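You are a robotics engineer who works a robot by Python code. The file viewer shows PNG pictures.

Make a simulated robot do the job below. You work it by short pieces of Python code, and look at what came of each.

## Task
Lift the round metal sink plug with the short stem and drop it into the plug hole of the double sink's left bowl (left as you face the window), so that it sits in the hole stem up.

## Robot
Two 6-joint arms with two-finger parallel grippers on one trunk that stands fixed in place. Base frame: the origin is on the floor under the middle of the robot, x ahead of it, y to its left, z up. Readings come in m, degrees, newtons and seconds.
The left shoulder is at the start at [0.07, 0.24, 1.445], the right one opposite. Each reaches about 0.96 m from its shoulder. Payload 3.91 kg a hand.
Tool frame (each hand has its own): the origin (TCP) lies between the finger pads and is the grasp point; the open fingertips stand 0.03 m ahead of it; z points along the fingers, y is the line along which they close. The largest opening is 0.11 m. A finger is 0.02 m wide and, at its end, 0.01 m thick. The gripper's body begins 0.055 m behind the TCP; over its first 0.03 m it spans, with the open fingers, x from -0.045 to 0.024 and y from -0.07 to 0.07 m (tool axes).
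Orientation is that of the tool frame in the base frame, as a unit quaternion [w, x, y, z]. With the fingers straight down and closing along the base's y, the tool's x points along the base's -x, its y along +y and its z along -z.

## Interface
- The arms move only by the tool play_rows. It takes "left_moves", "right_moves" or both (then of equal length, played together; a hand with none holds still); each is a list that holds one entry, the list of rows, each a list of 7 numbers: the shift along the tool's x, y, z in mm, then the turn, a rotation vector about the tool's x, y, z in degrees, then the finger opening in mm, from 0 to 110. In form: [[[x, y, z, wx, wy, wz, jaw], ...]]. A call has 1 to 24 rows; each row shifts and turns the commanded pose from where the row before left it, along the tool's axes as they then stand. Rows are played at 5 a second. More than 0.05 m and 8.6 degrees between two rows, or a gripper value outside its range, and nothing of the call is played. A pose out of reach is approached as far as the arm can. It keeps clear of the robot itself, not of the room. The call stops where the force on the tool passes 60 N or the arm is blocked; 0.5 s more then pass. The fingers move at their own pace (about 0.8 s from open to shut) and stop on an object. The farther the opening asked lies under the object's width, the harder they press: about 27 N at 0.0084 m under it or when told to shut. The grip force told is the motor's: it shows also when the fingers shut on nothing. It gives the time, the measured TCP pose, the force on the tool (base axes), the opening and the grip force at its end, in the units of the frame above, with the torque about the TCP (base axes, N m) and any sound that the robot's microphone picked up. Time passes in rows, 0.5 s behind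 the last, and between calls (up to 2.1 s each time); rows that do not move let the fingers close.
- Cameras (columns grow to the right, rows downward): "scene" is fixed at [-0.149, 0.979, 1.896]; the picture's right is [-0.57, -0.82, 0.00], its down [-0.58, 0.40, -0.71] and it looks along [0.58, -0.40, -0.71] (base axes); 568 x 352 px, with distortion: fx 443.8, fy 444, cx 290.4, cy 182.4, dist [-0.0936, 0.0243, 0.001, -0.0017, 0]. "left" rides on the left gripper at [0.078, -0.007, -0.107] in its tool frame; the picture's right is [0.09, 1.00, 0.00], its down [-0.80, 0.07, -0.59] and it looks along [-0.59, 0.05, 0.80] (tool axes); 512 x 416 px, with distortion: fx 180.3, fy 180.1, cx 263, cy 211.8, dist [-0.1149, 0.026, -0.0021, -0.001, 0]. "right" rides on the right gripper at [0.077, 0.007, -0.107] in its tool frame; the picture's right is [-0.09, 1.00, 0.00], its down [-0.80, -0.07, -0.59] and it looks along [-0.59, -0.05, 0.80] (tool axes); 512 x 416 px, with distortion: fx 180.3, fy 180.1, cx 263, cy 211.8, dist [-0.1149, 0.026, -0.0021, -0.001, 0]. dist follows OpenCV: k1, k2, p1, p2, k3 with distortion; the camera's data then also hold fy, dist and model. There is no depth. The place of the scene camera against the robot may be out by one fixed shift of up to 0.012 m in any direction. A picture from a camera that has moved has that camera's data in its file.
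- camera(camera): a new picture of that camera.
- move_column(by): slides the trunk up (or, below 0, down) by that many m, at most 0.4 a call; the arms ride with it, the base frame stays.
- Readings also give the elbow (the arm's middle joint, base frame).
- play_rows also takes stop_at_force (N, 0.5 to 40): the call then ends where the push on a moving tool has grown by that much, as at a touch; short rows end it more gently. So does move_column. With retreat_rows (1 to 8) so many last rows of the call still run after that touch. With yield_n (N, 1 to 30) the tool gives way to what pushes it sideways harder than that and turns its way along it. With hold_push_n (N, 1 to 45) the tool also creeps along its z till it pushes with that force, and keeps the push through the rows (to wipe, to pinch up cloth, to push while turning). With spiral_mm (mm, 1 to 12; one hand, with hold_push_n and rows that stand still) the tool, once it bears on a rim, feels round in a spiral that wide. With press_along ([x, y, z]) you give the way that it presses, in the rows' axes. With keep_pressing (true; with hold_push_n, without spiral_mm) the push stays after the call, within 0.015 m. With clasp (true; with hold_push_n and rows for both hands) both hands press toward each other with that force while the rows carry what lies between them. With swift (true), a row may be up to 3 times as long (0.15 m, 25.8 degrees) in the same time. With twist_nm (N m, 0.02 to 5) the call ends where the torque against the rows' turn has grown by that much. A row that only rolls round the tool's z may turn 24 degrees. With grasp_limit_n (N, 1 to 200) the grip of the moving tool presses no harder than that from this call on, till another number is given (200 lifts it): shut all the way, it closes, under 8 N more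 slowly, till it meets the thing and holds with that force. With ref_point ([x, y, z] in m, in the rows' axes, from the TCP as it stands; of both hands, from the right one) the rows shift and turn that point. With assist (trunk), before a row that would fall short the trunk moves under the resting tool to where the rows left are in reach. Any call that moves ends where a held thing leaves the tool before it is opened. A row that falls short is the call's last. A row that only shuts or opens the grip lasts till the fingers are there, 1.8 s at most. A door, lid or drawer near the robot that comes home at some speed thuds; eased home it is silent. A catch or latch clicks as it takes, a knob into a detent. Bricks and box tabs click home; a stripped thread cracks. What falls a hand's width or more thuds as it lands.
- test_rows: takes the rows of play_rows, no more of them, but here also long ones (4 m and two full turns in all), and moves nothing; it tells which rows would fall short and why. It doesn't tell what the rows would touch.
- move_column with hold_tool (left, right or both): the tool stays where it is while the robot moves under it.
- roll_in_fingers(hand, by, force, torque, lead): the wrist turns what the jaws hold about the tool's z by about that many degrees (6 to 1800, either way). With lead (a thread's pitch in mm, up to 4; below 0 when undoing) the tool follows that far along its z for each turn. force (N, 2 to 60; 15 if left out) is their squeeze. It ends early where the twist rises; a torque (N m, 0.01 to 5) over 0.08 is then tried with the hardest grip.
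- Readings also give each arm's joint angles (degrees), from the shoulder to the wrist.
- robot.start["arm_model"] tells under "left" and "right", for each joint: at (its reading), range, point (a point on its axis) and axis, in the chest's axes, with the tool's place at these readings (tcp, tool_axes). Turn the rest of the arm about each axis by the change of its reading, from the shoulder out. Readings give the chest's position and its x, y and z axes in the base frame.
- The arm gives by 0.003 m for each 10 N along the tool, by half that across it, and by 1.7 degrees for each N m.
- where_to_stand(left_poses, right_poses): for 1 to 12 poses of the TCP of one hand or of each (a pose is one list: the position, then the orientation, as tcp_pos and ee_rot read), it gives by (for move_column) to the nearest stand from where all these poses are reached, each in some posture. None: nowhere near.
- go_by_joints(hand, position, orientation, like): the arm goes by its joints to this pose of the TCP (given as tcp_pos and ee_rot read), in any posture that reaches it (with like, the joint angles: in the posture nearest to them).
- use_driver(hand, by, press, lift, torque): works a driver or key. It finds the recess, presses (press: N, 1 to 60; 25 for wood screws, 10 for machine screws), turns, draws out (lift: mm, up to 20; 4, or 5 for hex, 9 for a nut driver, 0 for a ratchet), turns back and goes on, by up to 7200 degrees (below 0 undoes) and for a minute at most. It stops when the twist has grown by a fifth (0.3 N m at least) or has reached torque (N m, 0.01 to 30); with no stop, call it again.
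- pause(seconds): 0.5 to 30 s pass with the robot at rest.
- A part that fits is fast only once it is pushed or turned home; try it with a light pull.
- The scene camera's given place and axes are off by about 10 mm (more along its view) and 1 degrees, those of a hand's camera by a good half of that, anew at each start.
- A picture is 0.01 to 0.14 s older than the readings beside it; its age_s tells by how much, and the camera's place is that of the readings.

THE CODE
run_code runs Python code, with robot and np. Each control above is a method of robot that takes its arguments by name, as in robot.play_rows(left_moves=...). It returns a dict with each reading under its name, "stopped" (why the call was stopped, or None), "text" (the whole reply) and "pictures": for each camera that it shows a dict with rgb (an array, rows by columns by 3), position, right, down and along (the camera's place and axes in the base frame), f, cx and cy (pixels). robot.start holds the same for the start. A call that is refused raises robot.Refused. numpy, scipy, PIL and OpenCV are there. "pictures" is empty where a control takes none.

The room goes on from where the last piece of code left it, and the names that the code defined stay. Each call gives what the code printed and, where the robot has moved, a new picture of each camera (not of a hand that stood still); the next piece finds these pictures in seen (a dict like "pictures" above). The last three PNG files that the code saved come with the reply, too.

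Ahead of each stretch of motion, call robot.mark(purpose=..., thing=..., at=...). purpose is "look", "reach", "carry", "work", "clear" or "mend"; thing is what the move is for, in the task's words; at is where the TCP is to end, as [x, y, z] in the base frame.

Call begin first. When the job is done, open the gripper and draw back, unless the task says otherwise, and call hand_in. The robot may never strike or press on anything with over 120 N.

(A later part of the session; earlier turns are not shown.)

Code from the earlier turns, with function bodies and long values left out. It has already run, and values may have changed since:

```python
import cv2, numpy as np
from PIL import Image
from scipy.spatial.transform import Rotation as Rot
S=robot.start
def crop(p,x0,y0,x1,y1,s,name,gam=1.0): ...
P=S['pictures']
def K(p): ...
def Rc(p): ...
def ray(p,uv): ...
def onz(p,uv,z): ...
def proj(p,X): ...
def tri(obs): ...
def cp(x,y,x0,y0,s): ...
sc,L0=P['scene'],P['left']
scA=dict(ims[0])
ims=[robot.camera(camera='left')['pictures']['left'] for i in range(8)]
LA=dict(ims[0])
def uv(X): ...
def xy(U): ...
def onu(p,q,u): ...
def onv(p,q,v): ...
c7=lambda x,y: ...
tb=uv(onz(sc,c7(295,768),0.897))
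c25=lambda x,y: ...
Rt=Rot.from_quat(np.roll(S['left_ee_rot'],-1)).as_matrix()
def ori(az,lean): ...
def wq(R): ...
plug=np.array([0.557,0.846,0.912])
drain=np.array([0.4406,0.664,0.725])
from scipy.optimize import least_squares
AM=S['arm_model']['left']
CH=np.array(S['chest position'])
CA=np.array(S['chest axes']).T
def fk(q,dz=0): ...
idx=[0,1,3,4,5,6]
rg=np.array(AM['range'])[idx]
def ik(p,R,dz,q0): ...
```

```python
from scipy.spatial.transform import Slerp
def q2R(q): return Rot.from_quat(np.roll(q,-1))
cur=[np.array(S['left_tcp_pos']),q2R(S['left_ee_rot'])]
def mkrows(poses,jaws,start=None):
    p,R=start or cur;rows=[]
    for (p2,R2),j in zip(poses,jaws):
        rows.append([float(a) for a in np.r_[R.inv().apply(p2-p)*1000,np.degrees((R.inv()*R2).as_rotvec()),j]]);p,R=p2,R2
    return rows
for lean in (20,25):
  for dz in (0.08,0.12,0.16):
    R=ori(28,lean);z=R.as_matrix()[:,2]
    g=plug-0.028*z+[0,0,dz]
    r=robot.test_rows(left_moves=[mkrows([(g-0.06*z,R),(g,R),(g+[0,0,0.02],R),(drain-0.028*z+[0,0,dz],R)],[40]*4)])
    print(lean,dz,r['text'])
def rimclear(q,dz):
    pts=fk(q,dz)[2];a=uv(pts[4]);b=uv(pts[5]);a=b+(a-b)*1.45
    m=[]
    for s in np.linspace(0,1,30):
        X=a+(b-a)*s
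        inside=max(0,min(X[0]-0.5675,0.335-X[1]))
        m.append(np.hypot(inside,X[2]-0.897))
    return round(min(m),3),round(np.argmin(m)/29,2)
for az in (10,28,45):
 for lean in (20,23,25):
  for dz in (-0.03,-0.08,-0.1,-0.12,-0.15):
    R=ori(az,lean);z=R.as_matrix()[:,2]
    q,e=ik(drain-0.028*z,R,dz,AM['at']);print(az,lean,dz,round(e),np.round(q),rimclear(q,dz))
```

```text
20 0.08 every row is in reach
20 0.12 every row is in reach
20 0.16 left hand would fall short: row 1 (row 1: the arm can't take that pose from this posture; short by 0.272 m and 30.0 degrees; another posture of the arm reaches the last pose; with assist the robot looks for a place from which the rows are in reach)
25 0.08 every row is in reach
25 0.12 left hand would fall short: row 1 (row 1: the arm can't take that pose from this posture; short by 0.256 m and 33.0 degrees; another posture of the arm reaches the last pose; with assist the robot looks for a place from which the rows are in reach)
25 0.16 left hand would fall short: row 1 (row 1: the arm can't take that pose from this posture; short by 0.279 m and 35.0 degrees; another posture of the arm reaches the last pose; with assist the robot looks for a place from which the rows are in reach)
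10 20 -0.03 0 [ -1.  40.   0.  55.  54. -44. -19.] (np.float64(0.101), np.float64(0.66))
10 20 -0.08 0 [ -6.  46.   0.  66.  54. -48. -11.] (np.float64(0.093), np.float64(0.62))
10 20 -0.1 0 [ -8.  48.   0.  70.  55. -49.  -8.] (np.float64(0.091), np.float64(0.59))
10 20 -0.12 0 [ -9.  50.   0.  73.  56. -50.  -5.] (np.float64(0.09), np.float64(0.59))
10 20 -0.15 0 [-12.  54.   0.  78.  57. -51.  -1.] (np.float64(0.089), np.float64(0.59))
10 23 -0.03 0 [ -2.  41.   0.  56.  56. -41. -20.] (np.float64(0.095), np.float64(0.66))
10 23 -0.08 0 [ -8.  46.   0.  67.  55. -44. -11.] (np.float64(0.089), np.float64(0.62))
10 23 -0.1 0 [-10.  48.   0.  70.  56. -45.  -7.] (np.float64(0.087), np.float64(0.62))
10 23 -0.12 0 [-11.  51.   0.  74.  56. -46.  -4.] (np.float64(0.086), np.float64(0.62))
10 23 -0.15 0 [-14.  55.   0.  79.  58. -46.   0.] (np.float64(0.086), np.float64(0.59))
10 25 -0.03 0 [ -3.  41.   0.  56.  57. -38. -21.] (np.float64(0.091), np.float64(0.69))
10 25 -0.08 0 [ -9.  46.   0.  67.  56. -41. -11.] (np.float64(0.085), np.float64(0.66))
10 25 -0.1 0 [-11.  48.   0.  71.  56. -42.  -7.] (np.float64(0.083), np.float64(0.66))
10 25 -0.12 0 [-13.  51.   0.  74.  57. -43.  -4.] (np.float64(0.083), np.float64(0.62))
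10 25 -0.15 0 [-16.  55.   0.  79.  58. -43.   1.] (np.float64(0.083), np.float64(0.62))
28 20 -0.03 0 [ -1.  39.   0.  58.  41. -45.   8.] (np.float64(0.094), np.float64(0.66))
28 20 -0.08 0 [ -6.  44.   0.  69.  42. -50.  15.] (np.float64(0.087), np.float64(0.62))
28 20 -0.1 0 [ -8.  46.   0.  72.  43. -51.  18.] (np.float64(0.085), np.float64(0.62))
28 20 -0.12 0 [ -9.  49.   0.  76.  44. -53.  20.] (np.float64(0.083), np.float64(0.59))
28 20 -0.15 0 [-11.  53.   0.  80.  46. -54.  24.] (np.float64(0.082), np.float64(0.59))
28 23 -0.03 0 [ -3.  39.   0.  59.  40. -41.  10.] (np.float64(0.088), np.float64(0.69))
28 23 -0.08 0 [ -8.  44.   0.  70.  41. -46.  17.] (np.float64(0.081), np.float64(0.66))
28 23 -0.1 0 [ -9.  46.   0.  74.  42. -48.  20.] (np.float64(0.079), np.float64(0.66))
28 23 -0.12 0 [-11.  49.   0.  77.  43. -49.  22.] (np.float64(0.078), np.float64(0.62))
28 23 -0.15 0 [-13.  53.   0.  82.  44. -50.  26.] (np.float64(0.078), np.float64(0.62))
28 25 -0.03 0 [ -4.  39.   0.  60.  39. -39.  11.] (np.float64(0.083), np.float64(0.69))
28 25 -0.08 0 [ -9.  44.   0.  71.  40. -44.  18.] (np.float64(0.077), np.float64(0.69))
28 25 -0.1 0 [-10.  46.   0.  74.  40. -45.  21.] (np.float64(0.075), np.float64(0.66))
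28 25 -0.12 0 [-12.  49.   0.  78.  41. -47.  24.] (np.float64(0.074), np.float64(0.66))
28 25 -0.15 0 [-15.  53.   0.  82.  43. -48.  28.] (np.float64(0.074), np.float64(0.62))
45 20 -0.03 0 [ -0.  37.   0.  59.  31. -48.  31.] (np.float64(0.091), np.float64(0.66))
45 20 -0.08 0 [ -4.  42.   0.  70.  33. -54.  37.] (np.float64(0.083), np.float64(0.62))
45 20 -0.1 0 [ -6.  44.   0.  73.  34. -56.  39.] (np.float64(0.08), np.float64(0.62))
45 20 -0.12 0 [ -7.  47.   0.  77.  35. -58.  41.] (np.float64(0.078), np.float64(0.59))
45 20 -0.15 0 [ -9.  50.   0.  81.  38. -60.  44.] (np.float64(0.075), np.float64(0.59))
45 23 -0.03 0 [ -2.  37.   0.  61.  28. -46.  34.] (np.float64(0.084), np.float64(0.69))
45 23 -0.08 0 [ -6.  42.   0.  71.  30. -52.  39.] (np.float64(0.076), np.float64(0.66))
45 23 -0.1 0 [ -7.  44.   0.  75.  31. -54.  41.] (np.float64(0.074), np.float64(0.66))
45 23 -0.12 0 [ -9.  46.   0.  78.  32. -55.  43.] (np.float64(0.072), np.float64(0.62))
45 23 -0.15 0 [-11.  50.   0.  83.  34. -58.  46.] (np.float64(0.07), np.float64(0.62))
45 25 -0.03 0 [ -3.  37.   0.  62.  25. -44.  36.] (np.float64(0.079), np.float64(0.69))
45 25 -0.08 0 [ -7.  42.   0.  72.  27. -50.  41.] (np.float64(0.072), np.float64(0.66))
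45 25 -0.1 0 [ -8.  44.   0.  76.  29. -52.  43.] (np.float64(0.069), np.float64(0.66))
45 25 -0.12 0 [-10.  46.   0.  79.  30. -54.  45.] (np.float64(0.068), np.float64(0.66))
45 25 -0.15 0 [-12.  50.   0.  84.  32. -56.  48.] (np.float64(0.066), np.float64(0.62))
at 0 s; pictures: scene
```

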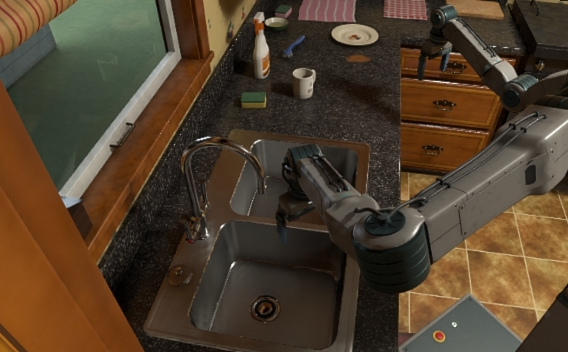

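```python
def bez(Ps,s):
    Ps=[np.array(p,float) for p in Ps]
    while len(Ps)>1: Ps=[a+(b-a)*s for a,b in zip(Ps,Ps[1:])]
    return Ps[0]
def path(Ps,R0,R1,n):
    sl=Slerp([0,1],Rot.concatenate([R0,R1]));out=[]
    for i in range(1,n+1):
        t=i/n;s=0.75*(3*t*t-2*t**3)+0.25*t
        out.append((bez(Ps,s),sl(min(s,1))))
    return out
sp=[[0.9775,0.062,z] for z in np.linspace(0.9,1.165,15)]+[[0.885+0.092*np.cos(a),0.062,1.165+0.092*np.sin(a)] for a in np.linspace(0,np.pi,20)]+[[0.793,0.062,z] for z in np.linspace(1.1,1.165,5)]
sp=np.array([xy(s) for s in sp]);lev=np.array([xy([0.9775,0.137,z]) for z in np.linspace(0.955,1.045,10)])
def boxd(pts,p,R,lo,hi):
    t=R.inv().apply(pts-p);return np.min(np.linalg.norm(np.maximum(0,np.maximum(np.array(lo)-t,t-np.array(hi))),axis=1))
def check(poses,dz,q):
    for p,R in poses:
        q,e=ik(p,R,dz,q);pts=fk(q,dz)[2]
        seg=np.array([pts[5]+(pts[4]-pts[5])*s for s in np.linspace(0,1.4,15)]+[pts[5]+(p-pts[5])*s for s in np.linspace(0,.6,8)])
        d=np.min(np.linalg.norm(seg[:,None]-sp[None],axis=2))
        print(np.round(uv(p),3),f'e{e:.1f}',np.round(q[idx]),'arm-spout %.3f'%d,'body-lever %.3f'%boxd(lev,p,R,[-.045,-.057,-.11],[.09,.057,-.055]),'body-spout %.3f'%boxd(sp,p,R,[-.045,-.07,-.11],[.09,.07,-.055]),'rim %.3f'%rimclear(q,dz)[0])
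    return q
RG=ori(15,25);zG=RG.as_matrix()[:,2];DZ=-0.12
g=plug-0.028*zG
p0=np.array(S['left_tcp_pos'])+[0,0,DZ]
pre=g-0.05*zG+[-0.01,0,0]
ps=path([p0,xy([0.79,0.21,0.99]),pre],cur[1],RG,12)
q=check(ps+[(g,RG),(g+[0,0,0.03],RG)],DZ,AM['at'])
d=drain-0.028*zG
print();q=check(path([g+[0,0,0.03],d+[0,0,0.22],d+[0,0,0.05]],RG,RG,10)+[(d,RG)],DZ,q)
print(robot.test_rows(left_moves=[mkrows(ps,[50]*12,start=[p0,cur[1]])])['text'])
```

```text
[0.694 0.115 0.973] e0.0 [-21.  84. 105.  79. -71.  17.] arm-spout 0.114 body-lever 0.213 body-spout 0.066 rim 0.294
[0.707 0.127 0.975] e4.3 [-25.  90. 103.  83. -64.  16.] arm-spout 0.109 body-lever 0.200 body-spout 0.068 rim 0.300
[0.726 0.142 0.978] e9.9 [-25.  90. 100.  84. -63.  14.] arm-spout 0.105 body-lever 0.185 body-spout 0.068 rim 0.309
[0.749 0.158 0.98 ] e13.9 [-25.  90.  95.  86. -62.  11.] arm-spout 0.106 body-lever 0.168 body-spout 0.065 rim 0.321
[0.776 0.174 0.982] e14.9 [-25.  90.  90.  88. -59.   7.] arm-spout 0.117 body-lever 0.151 body-spout 0.058 rim 0.312
[0.806 0.189 0.984] e12.0 [-25.  90.  86.  91. -56.   3.] arm-spout 0.135 body-lever 0.136 body-spout 0.059 rim 0.301
[0.837 0.201 0.985] e5.0 [-25.  90.  81.  94. -51.  -0.] arm-spout 0.155 body-lever 0.123 body-spout 0.074 rim 0.292
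[0.869 0.211 0.985] e0.0 [-12.  81.  76.  85. -58.  -4.] arm-spout 0.174 body-lever 0.106 body-spout 0.096 rim 0.284
[0.899 0.219 0.985] e0.0 [ -1.  74.  69.  78. -63.  -9.] arm-spout 0.192 body-lever 0.088 body-spout 0.118 rim 0.278
[0.925 0.224 0.984] e0.0 [  7.  69.  63.  73. -65. -13.] arm-spout 0.193 body-lever 0.070 body-spout 0.116 rim 0.270
[0.945 0.227 0.983] e0.0 [ 14.  66.  57.  69. -66. -17.] arm-spout 0.190 body-lever 0.056 body-spout 0.108 rim 0.262
[0.956 0.228 0.983] e0.0 [ 18.  65.  54.  67. -66. -19.] arm-spout 0.188 body-lever 0.048 body-spout 0.105 rim 0.257
[0.982 0.21  0.937] e0.0 [ 30.  56.  40.  57. -65. -28.] arm-spout 0.166 body-lever 0.018 body-spout 0.081 rim 0.228
[0.982 0.21  0.967] e0.0 [ 30.  58.  44.  58. -68. -25.] arm-spout 0.166 body-lever 0.018 body-spout 0.080 rim 0.238

[0.963 0.206 0.967] e0.0 [ 22.  61.  52.  62. -67. -19.] arm-spout 0.166 body-lever 0.030 body-spout 0.082 rim 0.238
[0.931 0.199 0.965] e0.0 [ 11.  65.  62.  68. -64. -11.] arm-spout 0.170 body-lever 0.054 body-spout 0.095 rim 0.248
[0.894 0.191 0.959] e0.0 [ -2.  71.  73.  73. -57.  -2.] arm-spout 0.167 body-lever 0.082 body-spout 0.096 rim 0.254
[0.856 0.183 0.947] e0.0 [-16.  77.  81.  76. -48.   7.] arm-spout 0.153 body-lever 0.110 body-spout 0.075 rim 0.249
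[0.824 0.175 0.927] e0.0 [-26.  81.  87.  75. -39.  16.] arm-spout 0.152 body-lever 0.135 body-spout 0.078 rim 0.235
[0.799 0.17  0.901] e0.0 [-27.  78.  89.  69. -39.  21.] arm-spout 0.161 body-lever 0.154 body-spout 0.101 rim 0.216
[0.783 0.166 0.871] e0.0 [-25.  72.  90.  63. -41.  20.] arm-spout 0.175 body-lever 0.167 body-spout 0.130 rim 0.193
[0.774 0.165 0.841] e0.0 [-22.  65.  88.  58. -43.  17.] arm-spout 0.189 body-lever 0.179 body-spout 0.158 rim 0.167
[0.771 0.164 0.816] e0.0 [-19.  61.  85.  56. -44.  14.] arm-spout 0.203 body-lever 0.190 body-spout 0.182 rim 0.142
[0.771 0.164 0.8  ] e0.0 [-18.  58.  83.  55. -44.  12.] arm-spout 0.212 body-lever 0.196 body-spout 0.196 rim 0.127
[0.771 0.164 0.75 ] e0.0 [-13.  50.  75.  52. -43.   4.] arm-spout 0.245 body-lever 0.217 body-spout 0.227 rim 0.080
left hand would fall short: row 1, 2, 3, 4, 5 (row 1: the arm can't take that pose from this posture; short by 0.007 m and 1.0 degrees; another posture of the arm reaches the last pose; with assist the robot looks for a place from which the rows are in reach)
at 0 s; pictures: scene
```

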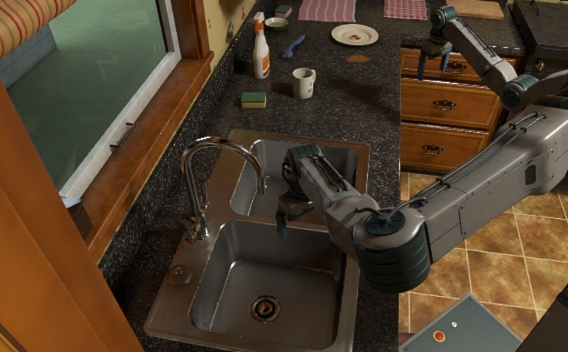

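```python
DZ=-0.10;p0=np.array(S['left_tcp_pos'])+[0,0,DZ]
pre=g-0.04*zG+[-0.008,0,0]
ps=path([p0,xy([0.82,0.155,0.97]),pre],cur[1],RG,12)
q=check(ps+[(g,RG),(g+[0,0,0.03],RG)],DZ,AM['at'])
print(robot.test_rows(left_moves=[mkrows(ps+[(g,RG),(g+[0,0,0.03],RG)],[50]*14,start=[p0,cur[1]])])['text'])
```

```text
[0.696 0.111 0.99 ] e0.0 [-16.  79. 105.  75. -77.  15.] arm-spout 0.110 body-lever 0.211 body-spout 0.060 rim 0.310
[0.712 0.117 0.988] e0.0 [-16.  79. 102.  75. -75.  14.] arm-spout 0.102 body-lever 0.195 body-spout 0.056 rim 0.313
[0.735 0.125 0.985] e0.0 [-15.  78.  99.  75. -73.  12.] arm-spout 0.095 body-lever 0.175 body-spout 0.049 rim 0.315
[0.761 0.136 0.982] e0.0 [-13.  77.  95.  74. -71.   9.] arm-spout 0.092 body-lever 0.152 body-spout 0.041 rim 0.313
[0.791 0.148 0.979] e0.0 [-10.  75.  89.  73. -70.   6.] arm-spout 0.098 body-lever 0.128 body-spout 0.030 rim 0.303
[0.822 0.161 0.976] e0.0 [ -6.  72.  84.  72. -69.   2.] arm-spout 0.113 body-lever 0.108 body-spout 0.030 rim 0.292
[0.853 0.174 0.975] e0.0 [ -2.  70.  77.  71. -69.  -3.] arm-spout 0.134 body-lever 0.094 body-spout 0.055 rim 0.282
[0.883 0.188 0.974] e0.0 [  3.  67.  71.  69. -68.  -7.] arm-spout 0.157 body-lever 0.081 body-spout 0.084 rim 0.272
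[0.911 0.2   0.973] e0.0 [  8.  65.  64.  68. -67. -12.] arm-spout 0.176 body-lever 0.067 body-spout 0.108 rim 0.265
[0.934 0.211 0.973] e0.0 [ 14.  63.  58.  66. -66. -16.] arm-spout 0.178 body-lever 0.055 body-spout 0.101 rim 0.260
[0.951 0.219 0.973] e0.0 [ 18.  62.  53.  65. -65. -20.] arm-spout 0.181 body-lever 0.046 body-spout 0.099 rim 0.258
[0.962 0.224 0.974] e0.0 [ 21.  61.  49.  64. -65. -22.] arm-spout 0.184 body-lever 0.041 body-spout 0.100 rim 0.257
[0.982 0.21  0.937] e0.0 [ 31.  55.  36.  57. -63. -30.] arm-spout 0.166 body-lever 0.018 body-spout 0.081 rim 0.229
[0.982 0.21  0.967] e0.0 [ 30.  57.  41.  58. -66. -27.] arm-spout 0.166 body-lever 0.018 body-spout 0.080 rim 0.251
every row is in reach
at 0 s; pictures: scene
```

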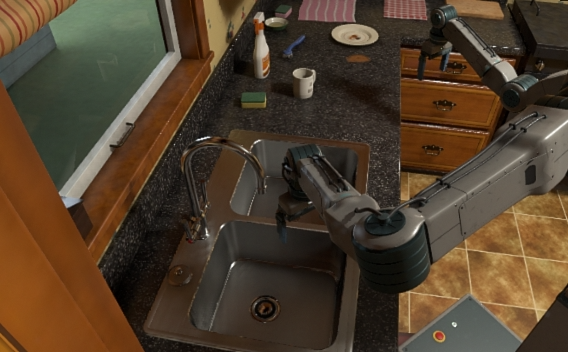

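```python
robot.mark(purpose='reach',thing='sink plug',at=[float(a) for a in g])
r=robot.move_column(by=-0.10);print(r['text'])
def avg(cam,n=6):
    ims=[robot.camera(camera=cam)['pictures'][cam] for i in range(n)]
    A=dict(ims[-1]);A['rgb']=np.mean([i['rgb'] for i in ims],0);return A
r1=r;L1=avg('left')
cur=[np.array(r['left_tcp_pos']),q2R(r['left_ee_rot'])]
ps=path([cur[0],xy([0.81,0.172,0.955]),pre],cur[1],RG,12)
q=check(ps,DZ,r['left_joint angles'])
print(robot.test_rows(left_moves=[mkrows(ps+[(g,RG),(g+[0,0,0.03],RG)],[50]*14)])['text'])
```

```text
t: 1.9
left_tcp_pos: [0.4076, 0.5605, 0.9934]
left_ee_rot: [-0.001, 0.0, 1.0, -0.001]
left_contact_force: [-0.1, 0.1, -0.5]
left_ft_torque: [0.0, -0.01, 0.0]
left_width: 0.1099
left_grip_force: 0.0
left_joint angles: [-21.2, 85.3, 0.0, 107.5, 79.0, -71.1, 18.5]
left_elbow: [0.076, 0.6472, 1.3083]
right_tcp_pos: [0.7243, -0.2402, 1.0034]
right_ee_rot: [-0.001, 0.001, 1.0, -0.001]
right_contact_force: [-0.4, -0.4, 1.1]
right_ft_torque: [0.0, 0.02, 0.01]
right_width: 0.11
right_grip_force: 0.0
right_joint angles: [46.4, 0.0, 0.0, 66.1, 0.0, -112.4, 0.0]
right_elbow: [0.3826, -0.2391, 1.0749]
trunk travel left (down, up): [-0.84, 0.1]
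chest position: [0.004, 0.002, 1.3431]
chest axes: [[1.0, 0.0, -0.0025], [0.0, 1.0, -0.0014], [0.0025, 0.0014, 1.0]]
[0.694 0.113 0.991] e0.0 [-18.  81. 105.  76. -74.  16.] arm-spout 0.113 body-lever 0.213 body-spout 0.063 rim 0.310
[0.709 0.12  0.986] e0.0 [-19.  82. 103.  77. -71.  15.] arm-spout 0.107 body-lever 0.198 body-spout 0.061 rim 0.311
[0.73  0.131 0.981] e0.0 [-19.  82.  99.  77. -68.  13.] arm-spout 0.102 body-lever 0.179 body-spout 0.056 rim 0.313
[0.756 0.143 0.976] e0.0 [-18.  80.  95.  77. -66.  10.] arm-spout 0.101 body-lever 0.157 body-spout 0.050 rim 0.315
[0.785 0.156 0.972] e0.0 [-15.  78.  90.  76. -66.   6.] arm-spout 0.109 body-lever 0.135 body-spout 0.041 rim 0.302
[0.817 0.169 0.969] e0.0 [-10.  74.  84.  74. -66.   2.] arm-spout 0.123 body-lever 0.116 body-spout 0.041 rim 0.290
[0.848 0.182 0.968] e0.0 [ -5.  71.  78.  73. -66.  -3.] arm-spout 0.142 body-lever 0.102 body-spout 0.061 rim 0.279
[0.879 0.194 0.968] e0.0 [  1.  68.  71.  71. -66.  -7.] arm-spout 0.163 body-lever 0.088 body-spout 0.088 rim 0.270
[0.908 0.205 0.969] e0.0 [  7.  66.  64.  69. -66. -12.] arm-spout 0.182 body-lever 0.073 body-spout 0.113 rim 0.263
[0.932 0.214 0.971] e0.0 [ 13.  64.  58.  67. -66. -16.] arm-spout 0.181 body-lever 0.058 body-spout 0.104 rim 0.259
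[0.951 0.221 0.972] e0.0 [ 17.  62.  53.  65. -65. -20.] arm-spout 0.183 body-lever 0.047 body-spout 0.100 rim 0.257
[0.962 0.224 0.974] e0.0 [ 21.  61.  49.  64. -65. -22.] arm-spout 0.184 body-lever 0.041 body-spout 0.100 rim 0.257
every row is in reach
at 2 s; pictures: scene, right, left
```

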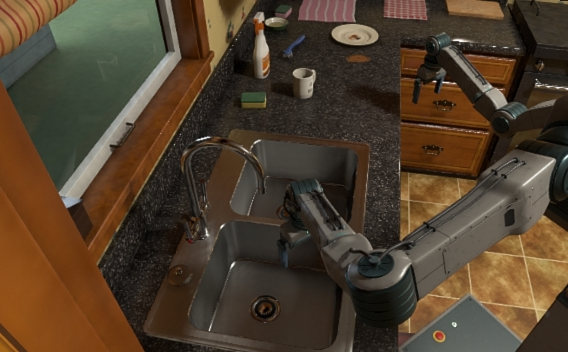

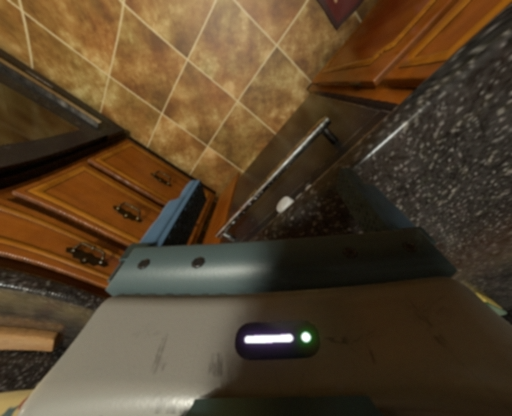

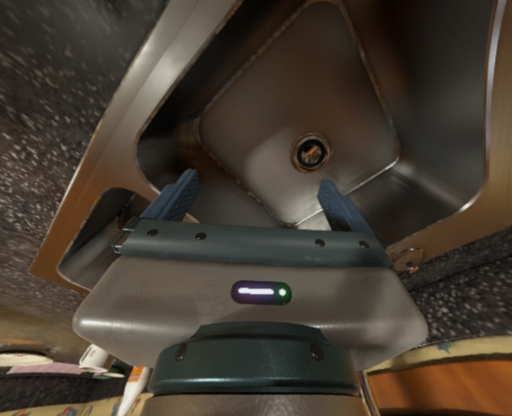

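```python
crop(L1,385,238,435,283,16,'a.png',0.7)
crop(L1,280,122,342,182,12,'b.png',0.7)
crop(LA,272,110,334,170,12,'c.png',0.7)
for X in ([0.5571,0.8463,0.9011],[0.5615,0.8464,0.92]): print((proj(L1,np.array(X))-[385,238]+.5)*16,(proj(L0,np.array(X))-[360,205]+.5)*18)
```

```text
[[368.4421 317.9388]] [[401.1885 328.1864]]
[[444.3057 472.5112]] [[461.2063 453.4742]]
at 2 s; pictures: a.png, b.png, c.png
```

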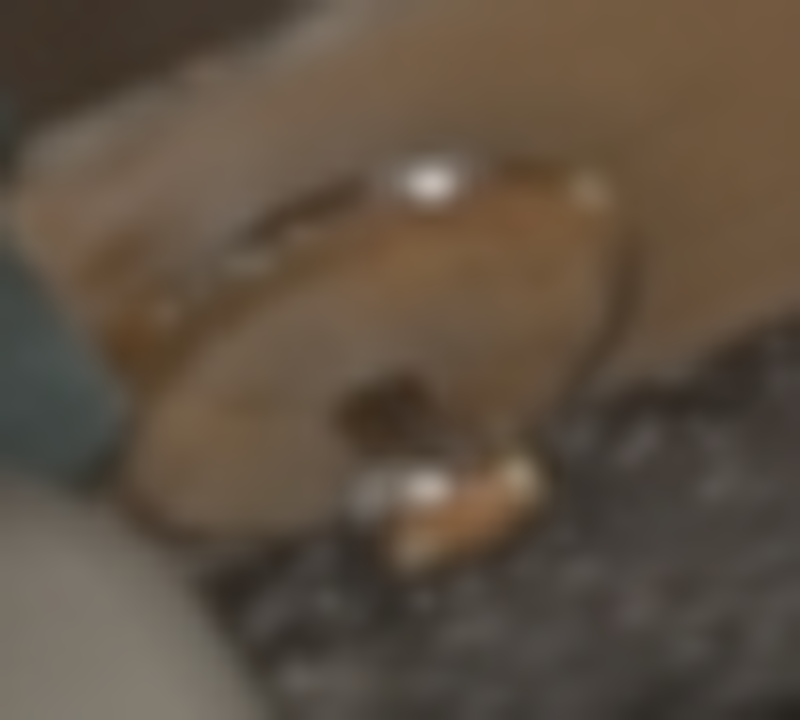

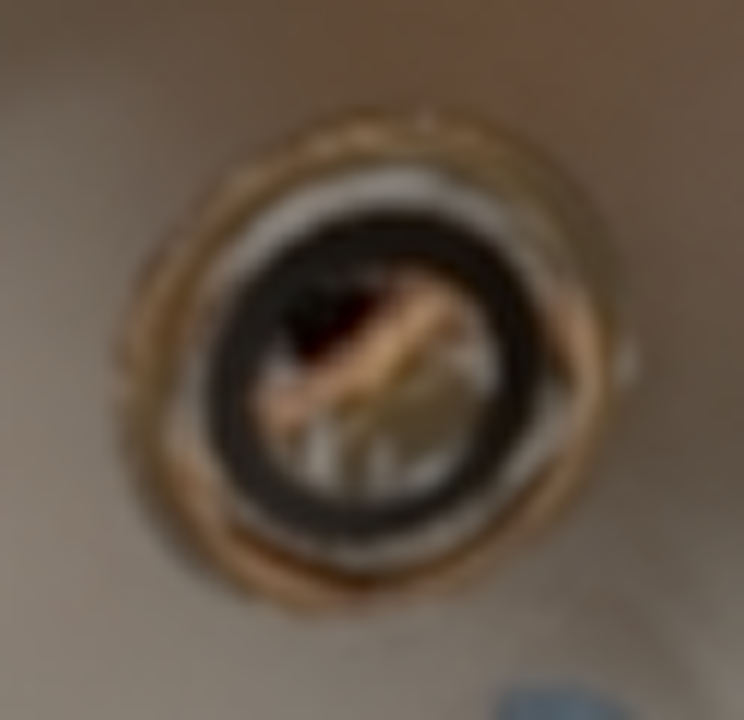

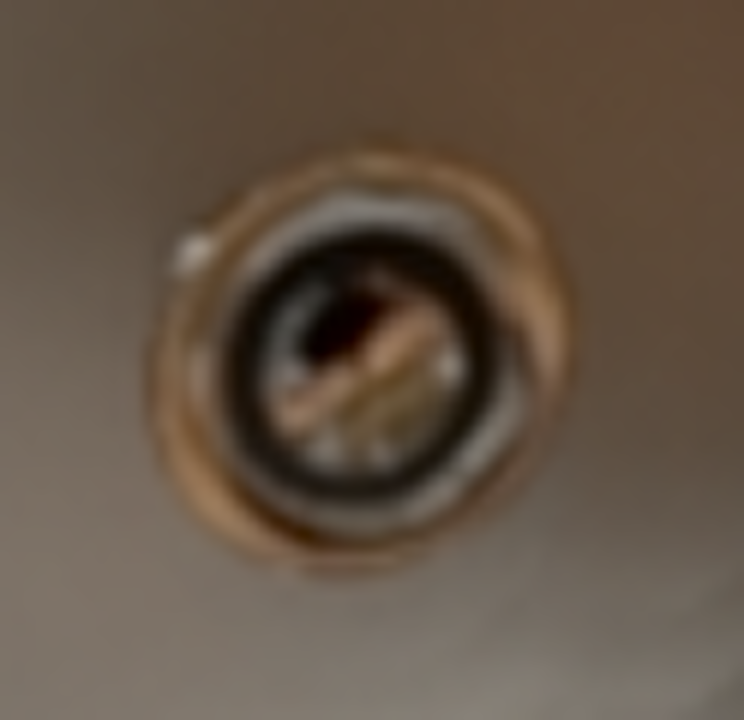

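```python
def play(poses,jaws,**kw):
    global cur
    r=robot.play_rows(left_moves=[mkrows(poses,jaws)],**kw)
    print('\n'.join(l for l in r['text'].split('\n') if not l.startswith('right')))
    if r['stopped']: cur=[np.array(r['left_tcp_pos']),q2R(r['left_ee_rot'])]
    else: cur=[np.array(poses[-1][0]),poses[-1][1]]
    print('cmd',cur[0],'err deg',np.degrees((q2R(r['left_ee_rot'])*cur[1].inv()).as_rotvec()))
    return r
robot.mark(purpose='reach',thing='sink plug',at=[float(a) for a in g])
r2=play(ps,list(np.linspace(100,44,8))+[44]*4)
L2=avg('left');sc2=avg('scene')
crop(L2,190,110,340,240,7,'a.png',0.7)
crop(sc2,130,170,280,320,6,'b.png',0.7)
```

```text
t: 5.6
left_tcp_pos: [0.5181, 0.8405, 0.9768]
left_ee_rot: [0.213, -0.126, 0.968, 0.029]
left_contact_force: [-0.9, -0.8, 0.0]
left_ft_torque: [-0.03, 0.0, 0.01]
left_width: 0.044
left_grip_force: 0.1
left_joint angles: [17.9, 62.8, 0.0, 51.8, 66.2, -64.7, -20.6]
left_elbow: [0.1459, 0.6051, 1.176]
left joints allow a turn about the tool's z of: [150.0, -190.0]
trunk travel left (down, up): [-0.84, 0.1]
chest position: [0.0037, 0.0031, 1.3441]
chest axes: [[1.0, 0.0, -0.0029], [0.0, 1.0, -0.0019], [0.0029, 0.0019, 1.0]]
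cmd [0.5212 0.8386 0.9736] err deg [ 0.095   0.1932 -0.1362]
at 6 s; pictures: scene, left, a.png, b.png
```

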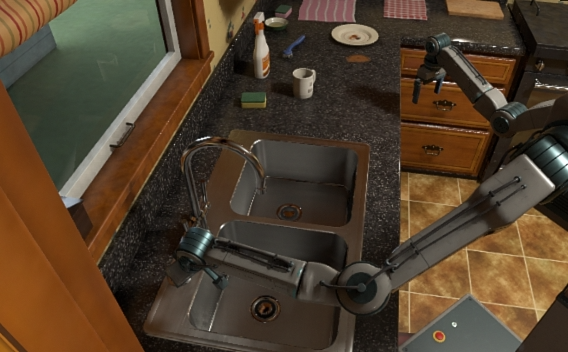

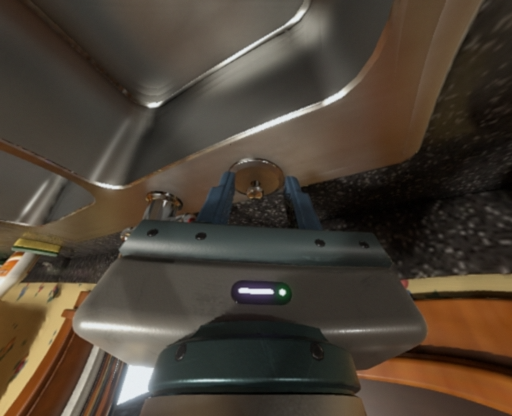

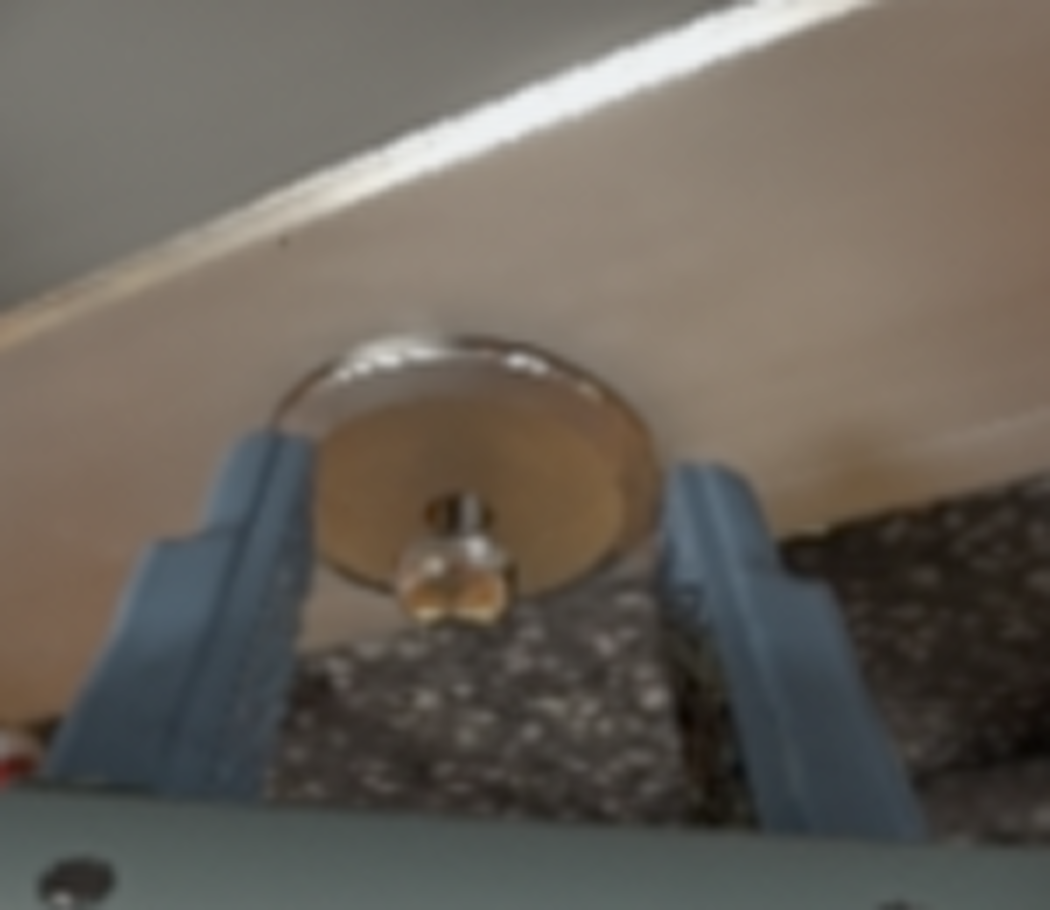

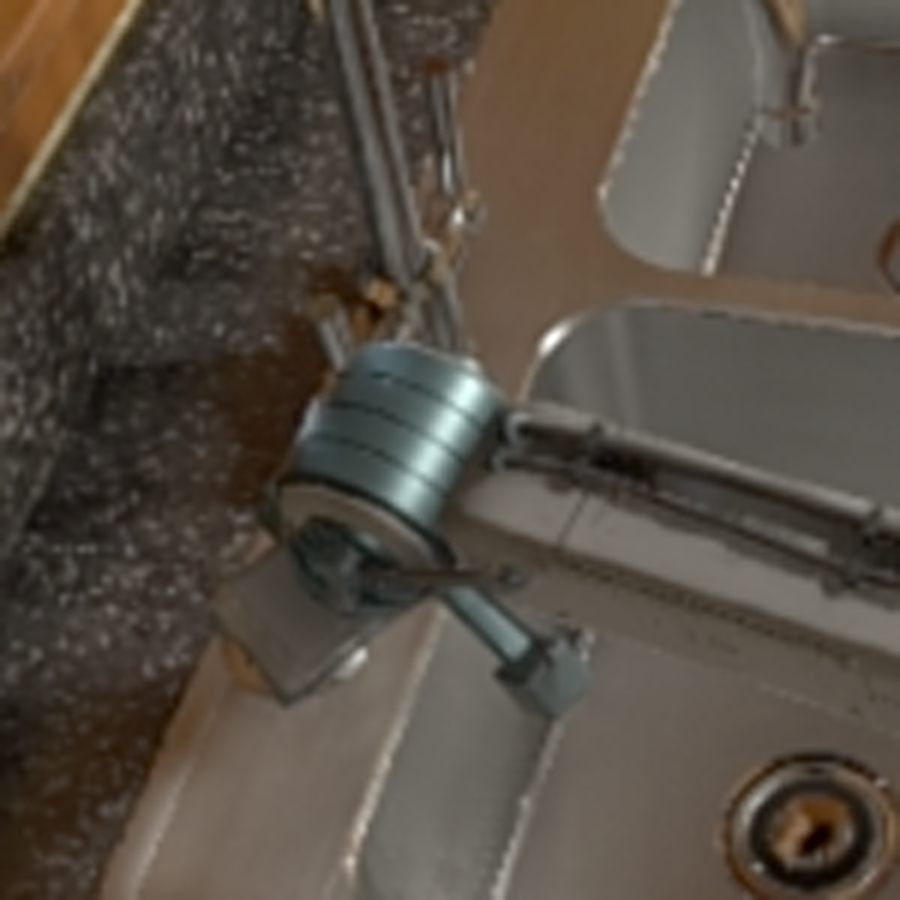

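```python
rr=robot.camera(camera='left');print(rr['text']);print(L2['position'],seen['left']['position'])
c2=lambda x,y:cp(x,y,190,110,7);c1=lambda x,y:cp(x,y,385,238,16);c0=lambda x,y:cp(x,y,360,205,18)
print('stem foot',tri([(L2,c2(460,513)),(L1,c1(382,410)),(L0,c0(408,408))]))
print('knob top',tri([(L2,c2(455,598)),(L1,c1(465,515)),(L0,c0(460,505))]))
print('disc centre',tri([(L2,c2(462,470)),(L1,c1(378,352)),(L0,c0(395,360))]))
def tool(r): return np.array(r['left_tcp_pos']),q2R(r['left_ee_rot'])
for L,r_ in ((L0,S),(L1,r1),(L2,r2)):
    p,R=tool(r_);print('cam in tool',R.inv().apply(L['position']-p),R.inv().apply(L['along']))
def overlay(L,x0,y0,x1,y1,s,name,curves,gam=0.7):
    im=(255*(L['rgb'][y0:y1,x0:x1]/255.)**gam).astype(np.uint8);im=cv2.resize(im,None,fx=s,fy=s,interpolation=cv2.INTER_CUBIC)
    for c,col in curves:
        u=(proj(L,np.array(c))-[x0,y0]+.5)*s-.5
        cv2.polylines(im,[np.round(u).astype(np.int32)],True,col,1,cv2.LINE_AA)
    Image.fromarray(im).save(name)
def fingers(r):
    p,R=tool(r);w=r['left_width']/2
    return [(p+R.apply([[.01,s*w,.03],[-.01,s*w,.03],[-.01,s*w,-.02],[.01,s*w,-.02]]),(0,255,0)) for s in (1,-1)]
overlay(L2,190,110,340,240,7,'a.png',fingers(r2))
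overlay(L1,130,150,380,240,5,'b.png',fingers(r1))
crop(L2,222,150,292,210,14,'c.png',0.8)
```

```text
taken
[0.4079 0.8043 1.0405] [0.4079 0.8043 1.0405]
stem foot (array([0.5635, 0.8453, 0.9119]), [np.float64(0.00349015158626328), np.float64(0.0018057493458188273), np.float64(0.001713261907224606)])
knob top (array([0.5646, 0.8457, 0.9272]), [np.float64(0.0038181933347582403), np.float64(0.003008295850099085), np.float64(0.0016175961853829139)])
disc centre (array([0.5589, 0.8441, 0.9074]), [np.float64(0.0031697261896870836), np.float64(0.002008833425818973), np.float64(0.0014687323057873756)])
cam in tool [ 0.0796 -0.0072 -0.1085] [-0.5935  0.0524  0.803 ]
cam in tool [ 0.0788 -0.0061 -0.1068] [-0.592   0.0526  0.8043]
cam in tool [ 0.0783 -0.0066 -0.1065] [-0.5933  0.0515  0.8034]
at 6 s; pictures: a.png, b.png, c.png
```

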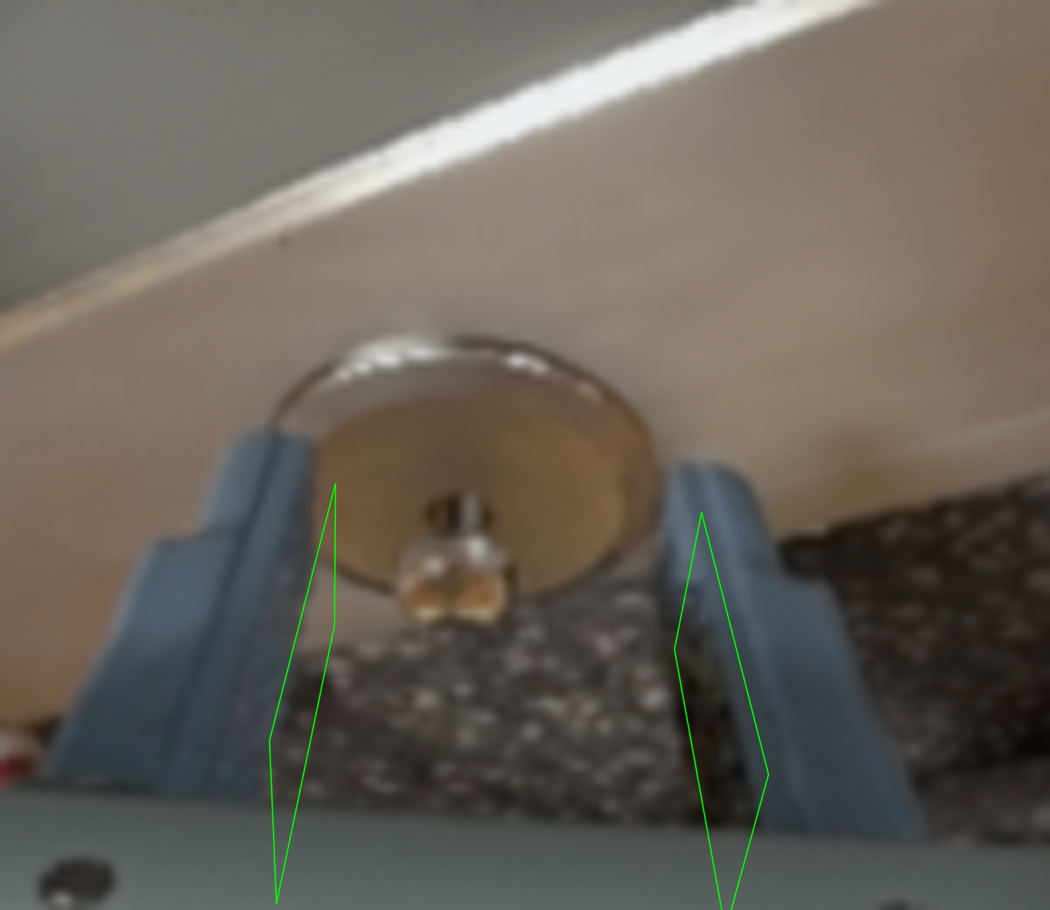

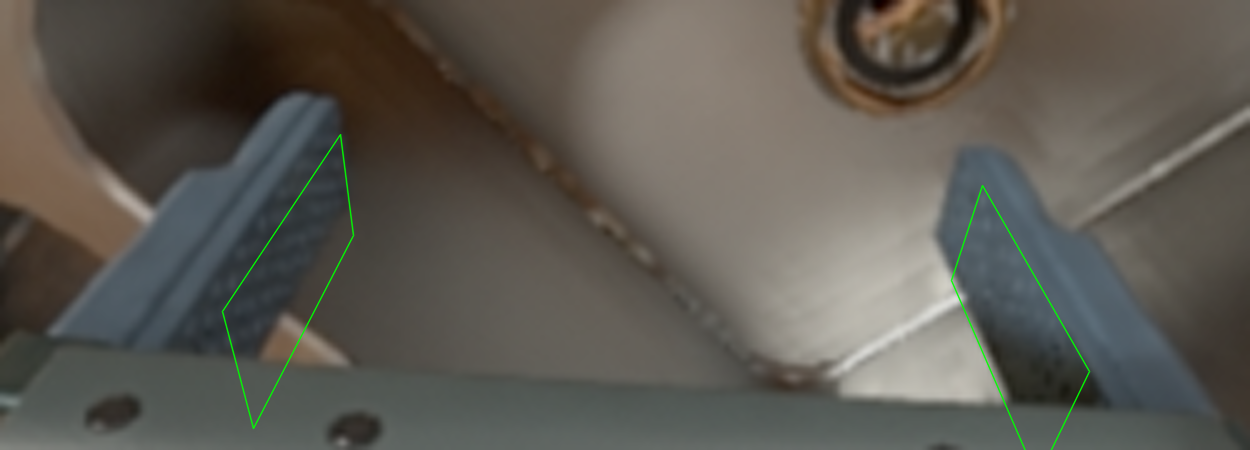

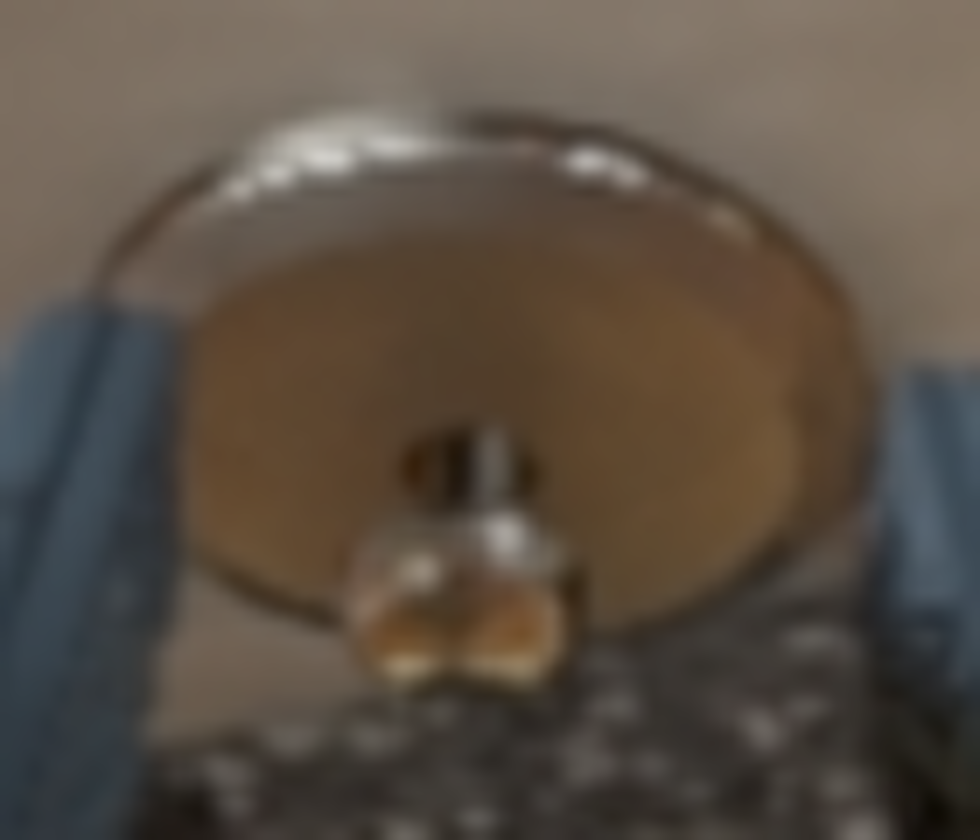

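```python
def rect(L,z,xr,yr,res):
    xs=np.arange(*xr,res);ys=np.arange(*yr,res);X,Y=np.meshgrid(xs,ys);W=np.c_[X.ravel(),Y.ravel(),np.full(X.size,z)]
    c=(W-L['position'])@Rc(L);n=c[:,:2]/c[:,2:];r2_=(n**2).sum(1);k1,k2,p1,p2,_=L['dist'];f=1+k1*r2_+k2*r2_**2
    u=(n[:,0]*f+2*p1*n[:,0]*n[:,1]+p2*(r2_+2*n[:,0]**2))*L['f']+L['cx'];v=(n[:,1]*f+p1*(r2_+2*n[:,1]**2)+2*p2*n[:,0]*n[:,1])*L['fy']+L['cy']
    u[c[:,2]<=0]=-99
    return cv2.remap(L['rgb'].astype(np.float32),u.reshape(X.shape).astype(np.float32),v.reshape(X.shape).astype(np.float32),cv2.INTER_CUBIC)
xr=(0.1,0.8);yr=(0.5,1.2)
T=[rect(L,0.9,xr,yr,0.001) for L in (LA,L1,L2,scA)]
Image.fromarray((255*(np.clip(np.vstack([np.hstack(T[:2]),np.hstack(T[2:])]),0,255)/255)**.6).astype(np.uint8)).save('a.png')
crop(L1,170,160,215,205,16,'b.png',0.7);crop(L1,305,170,350,215,16,'c.png',0.7)
```

```text
at 6 s; pictures: a.png, b.png, c.png
```

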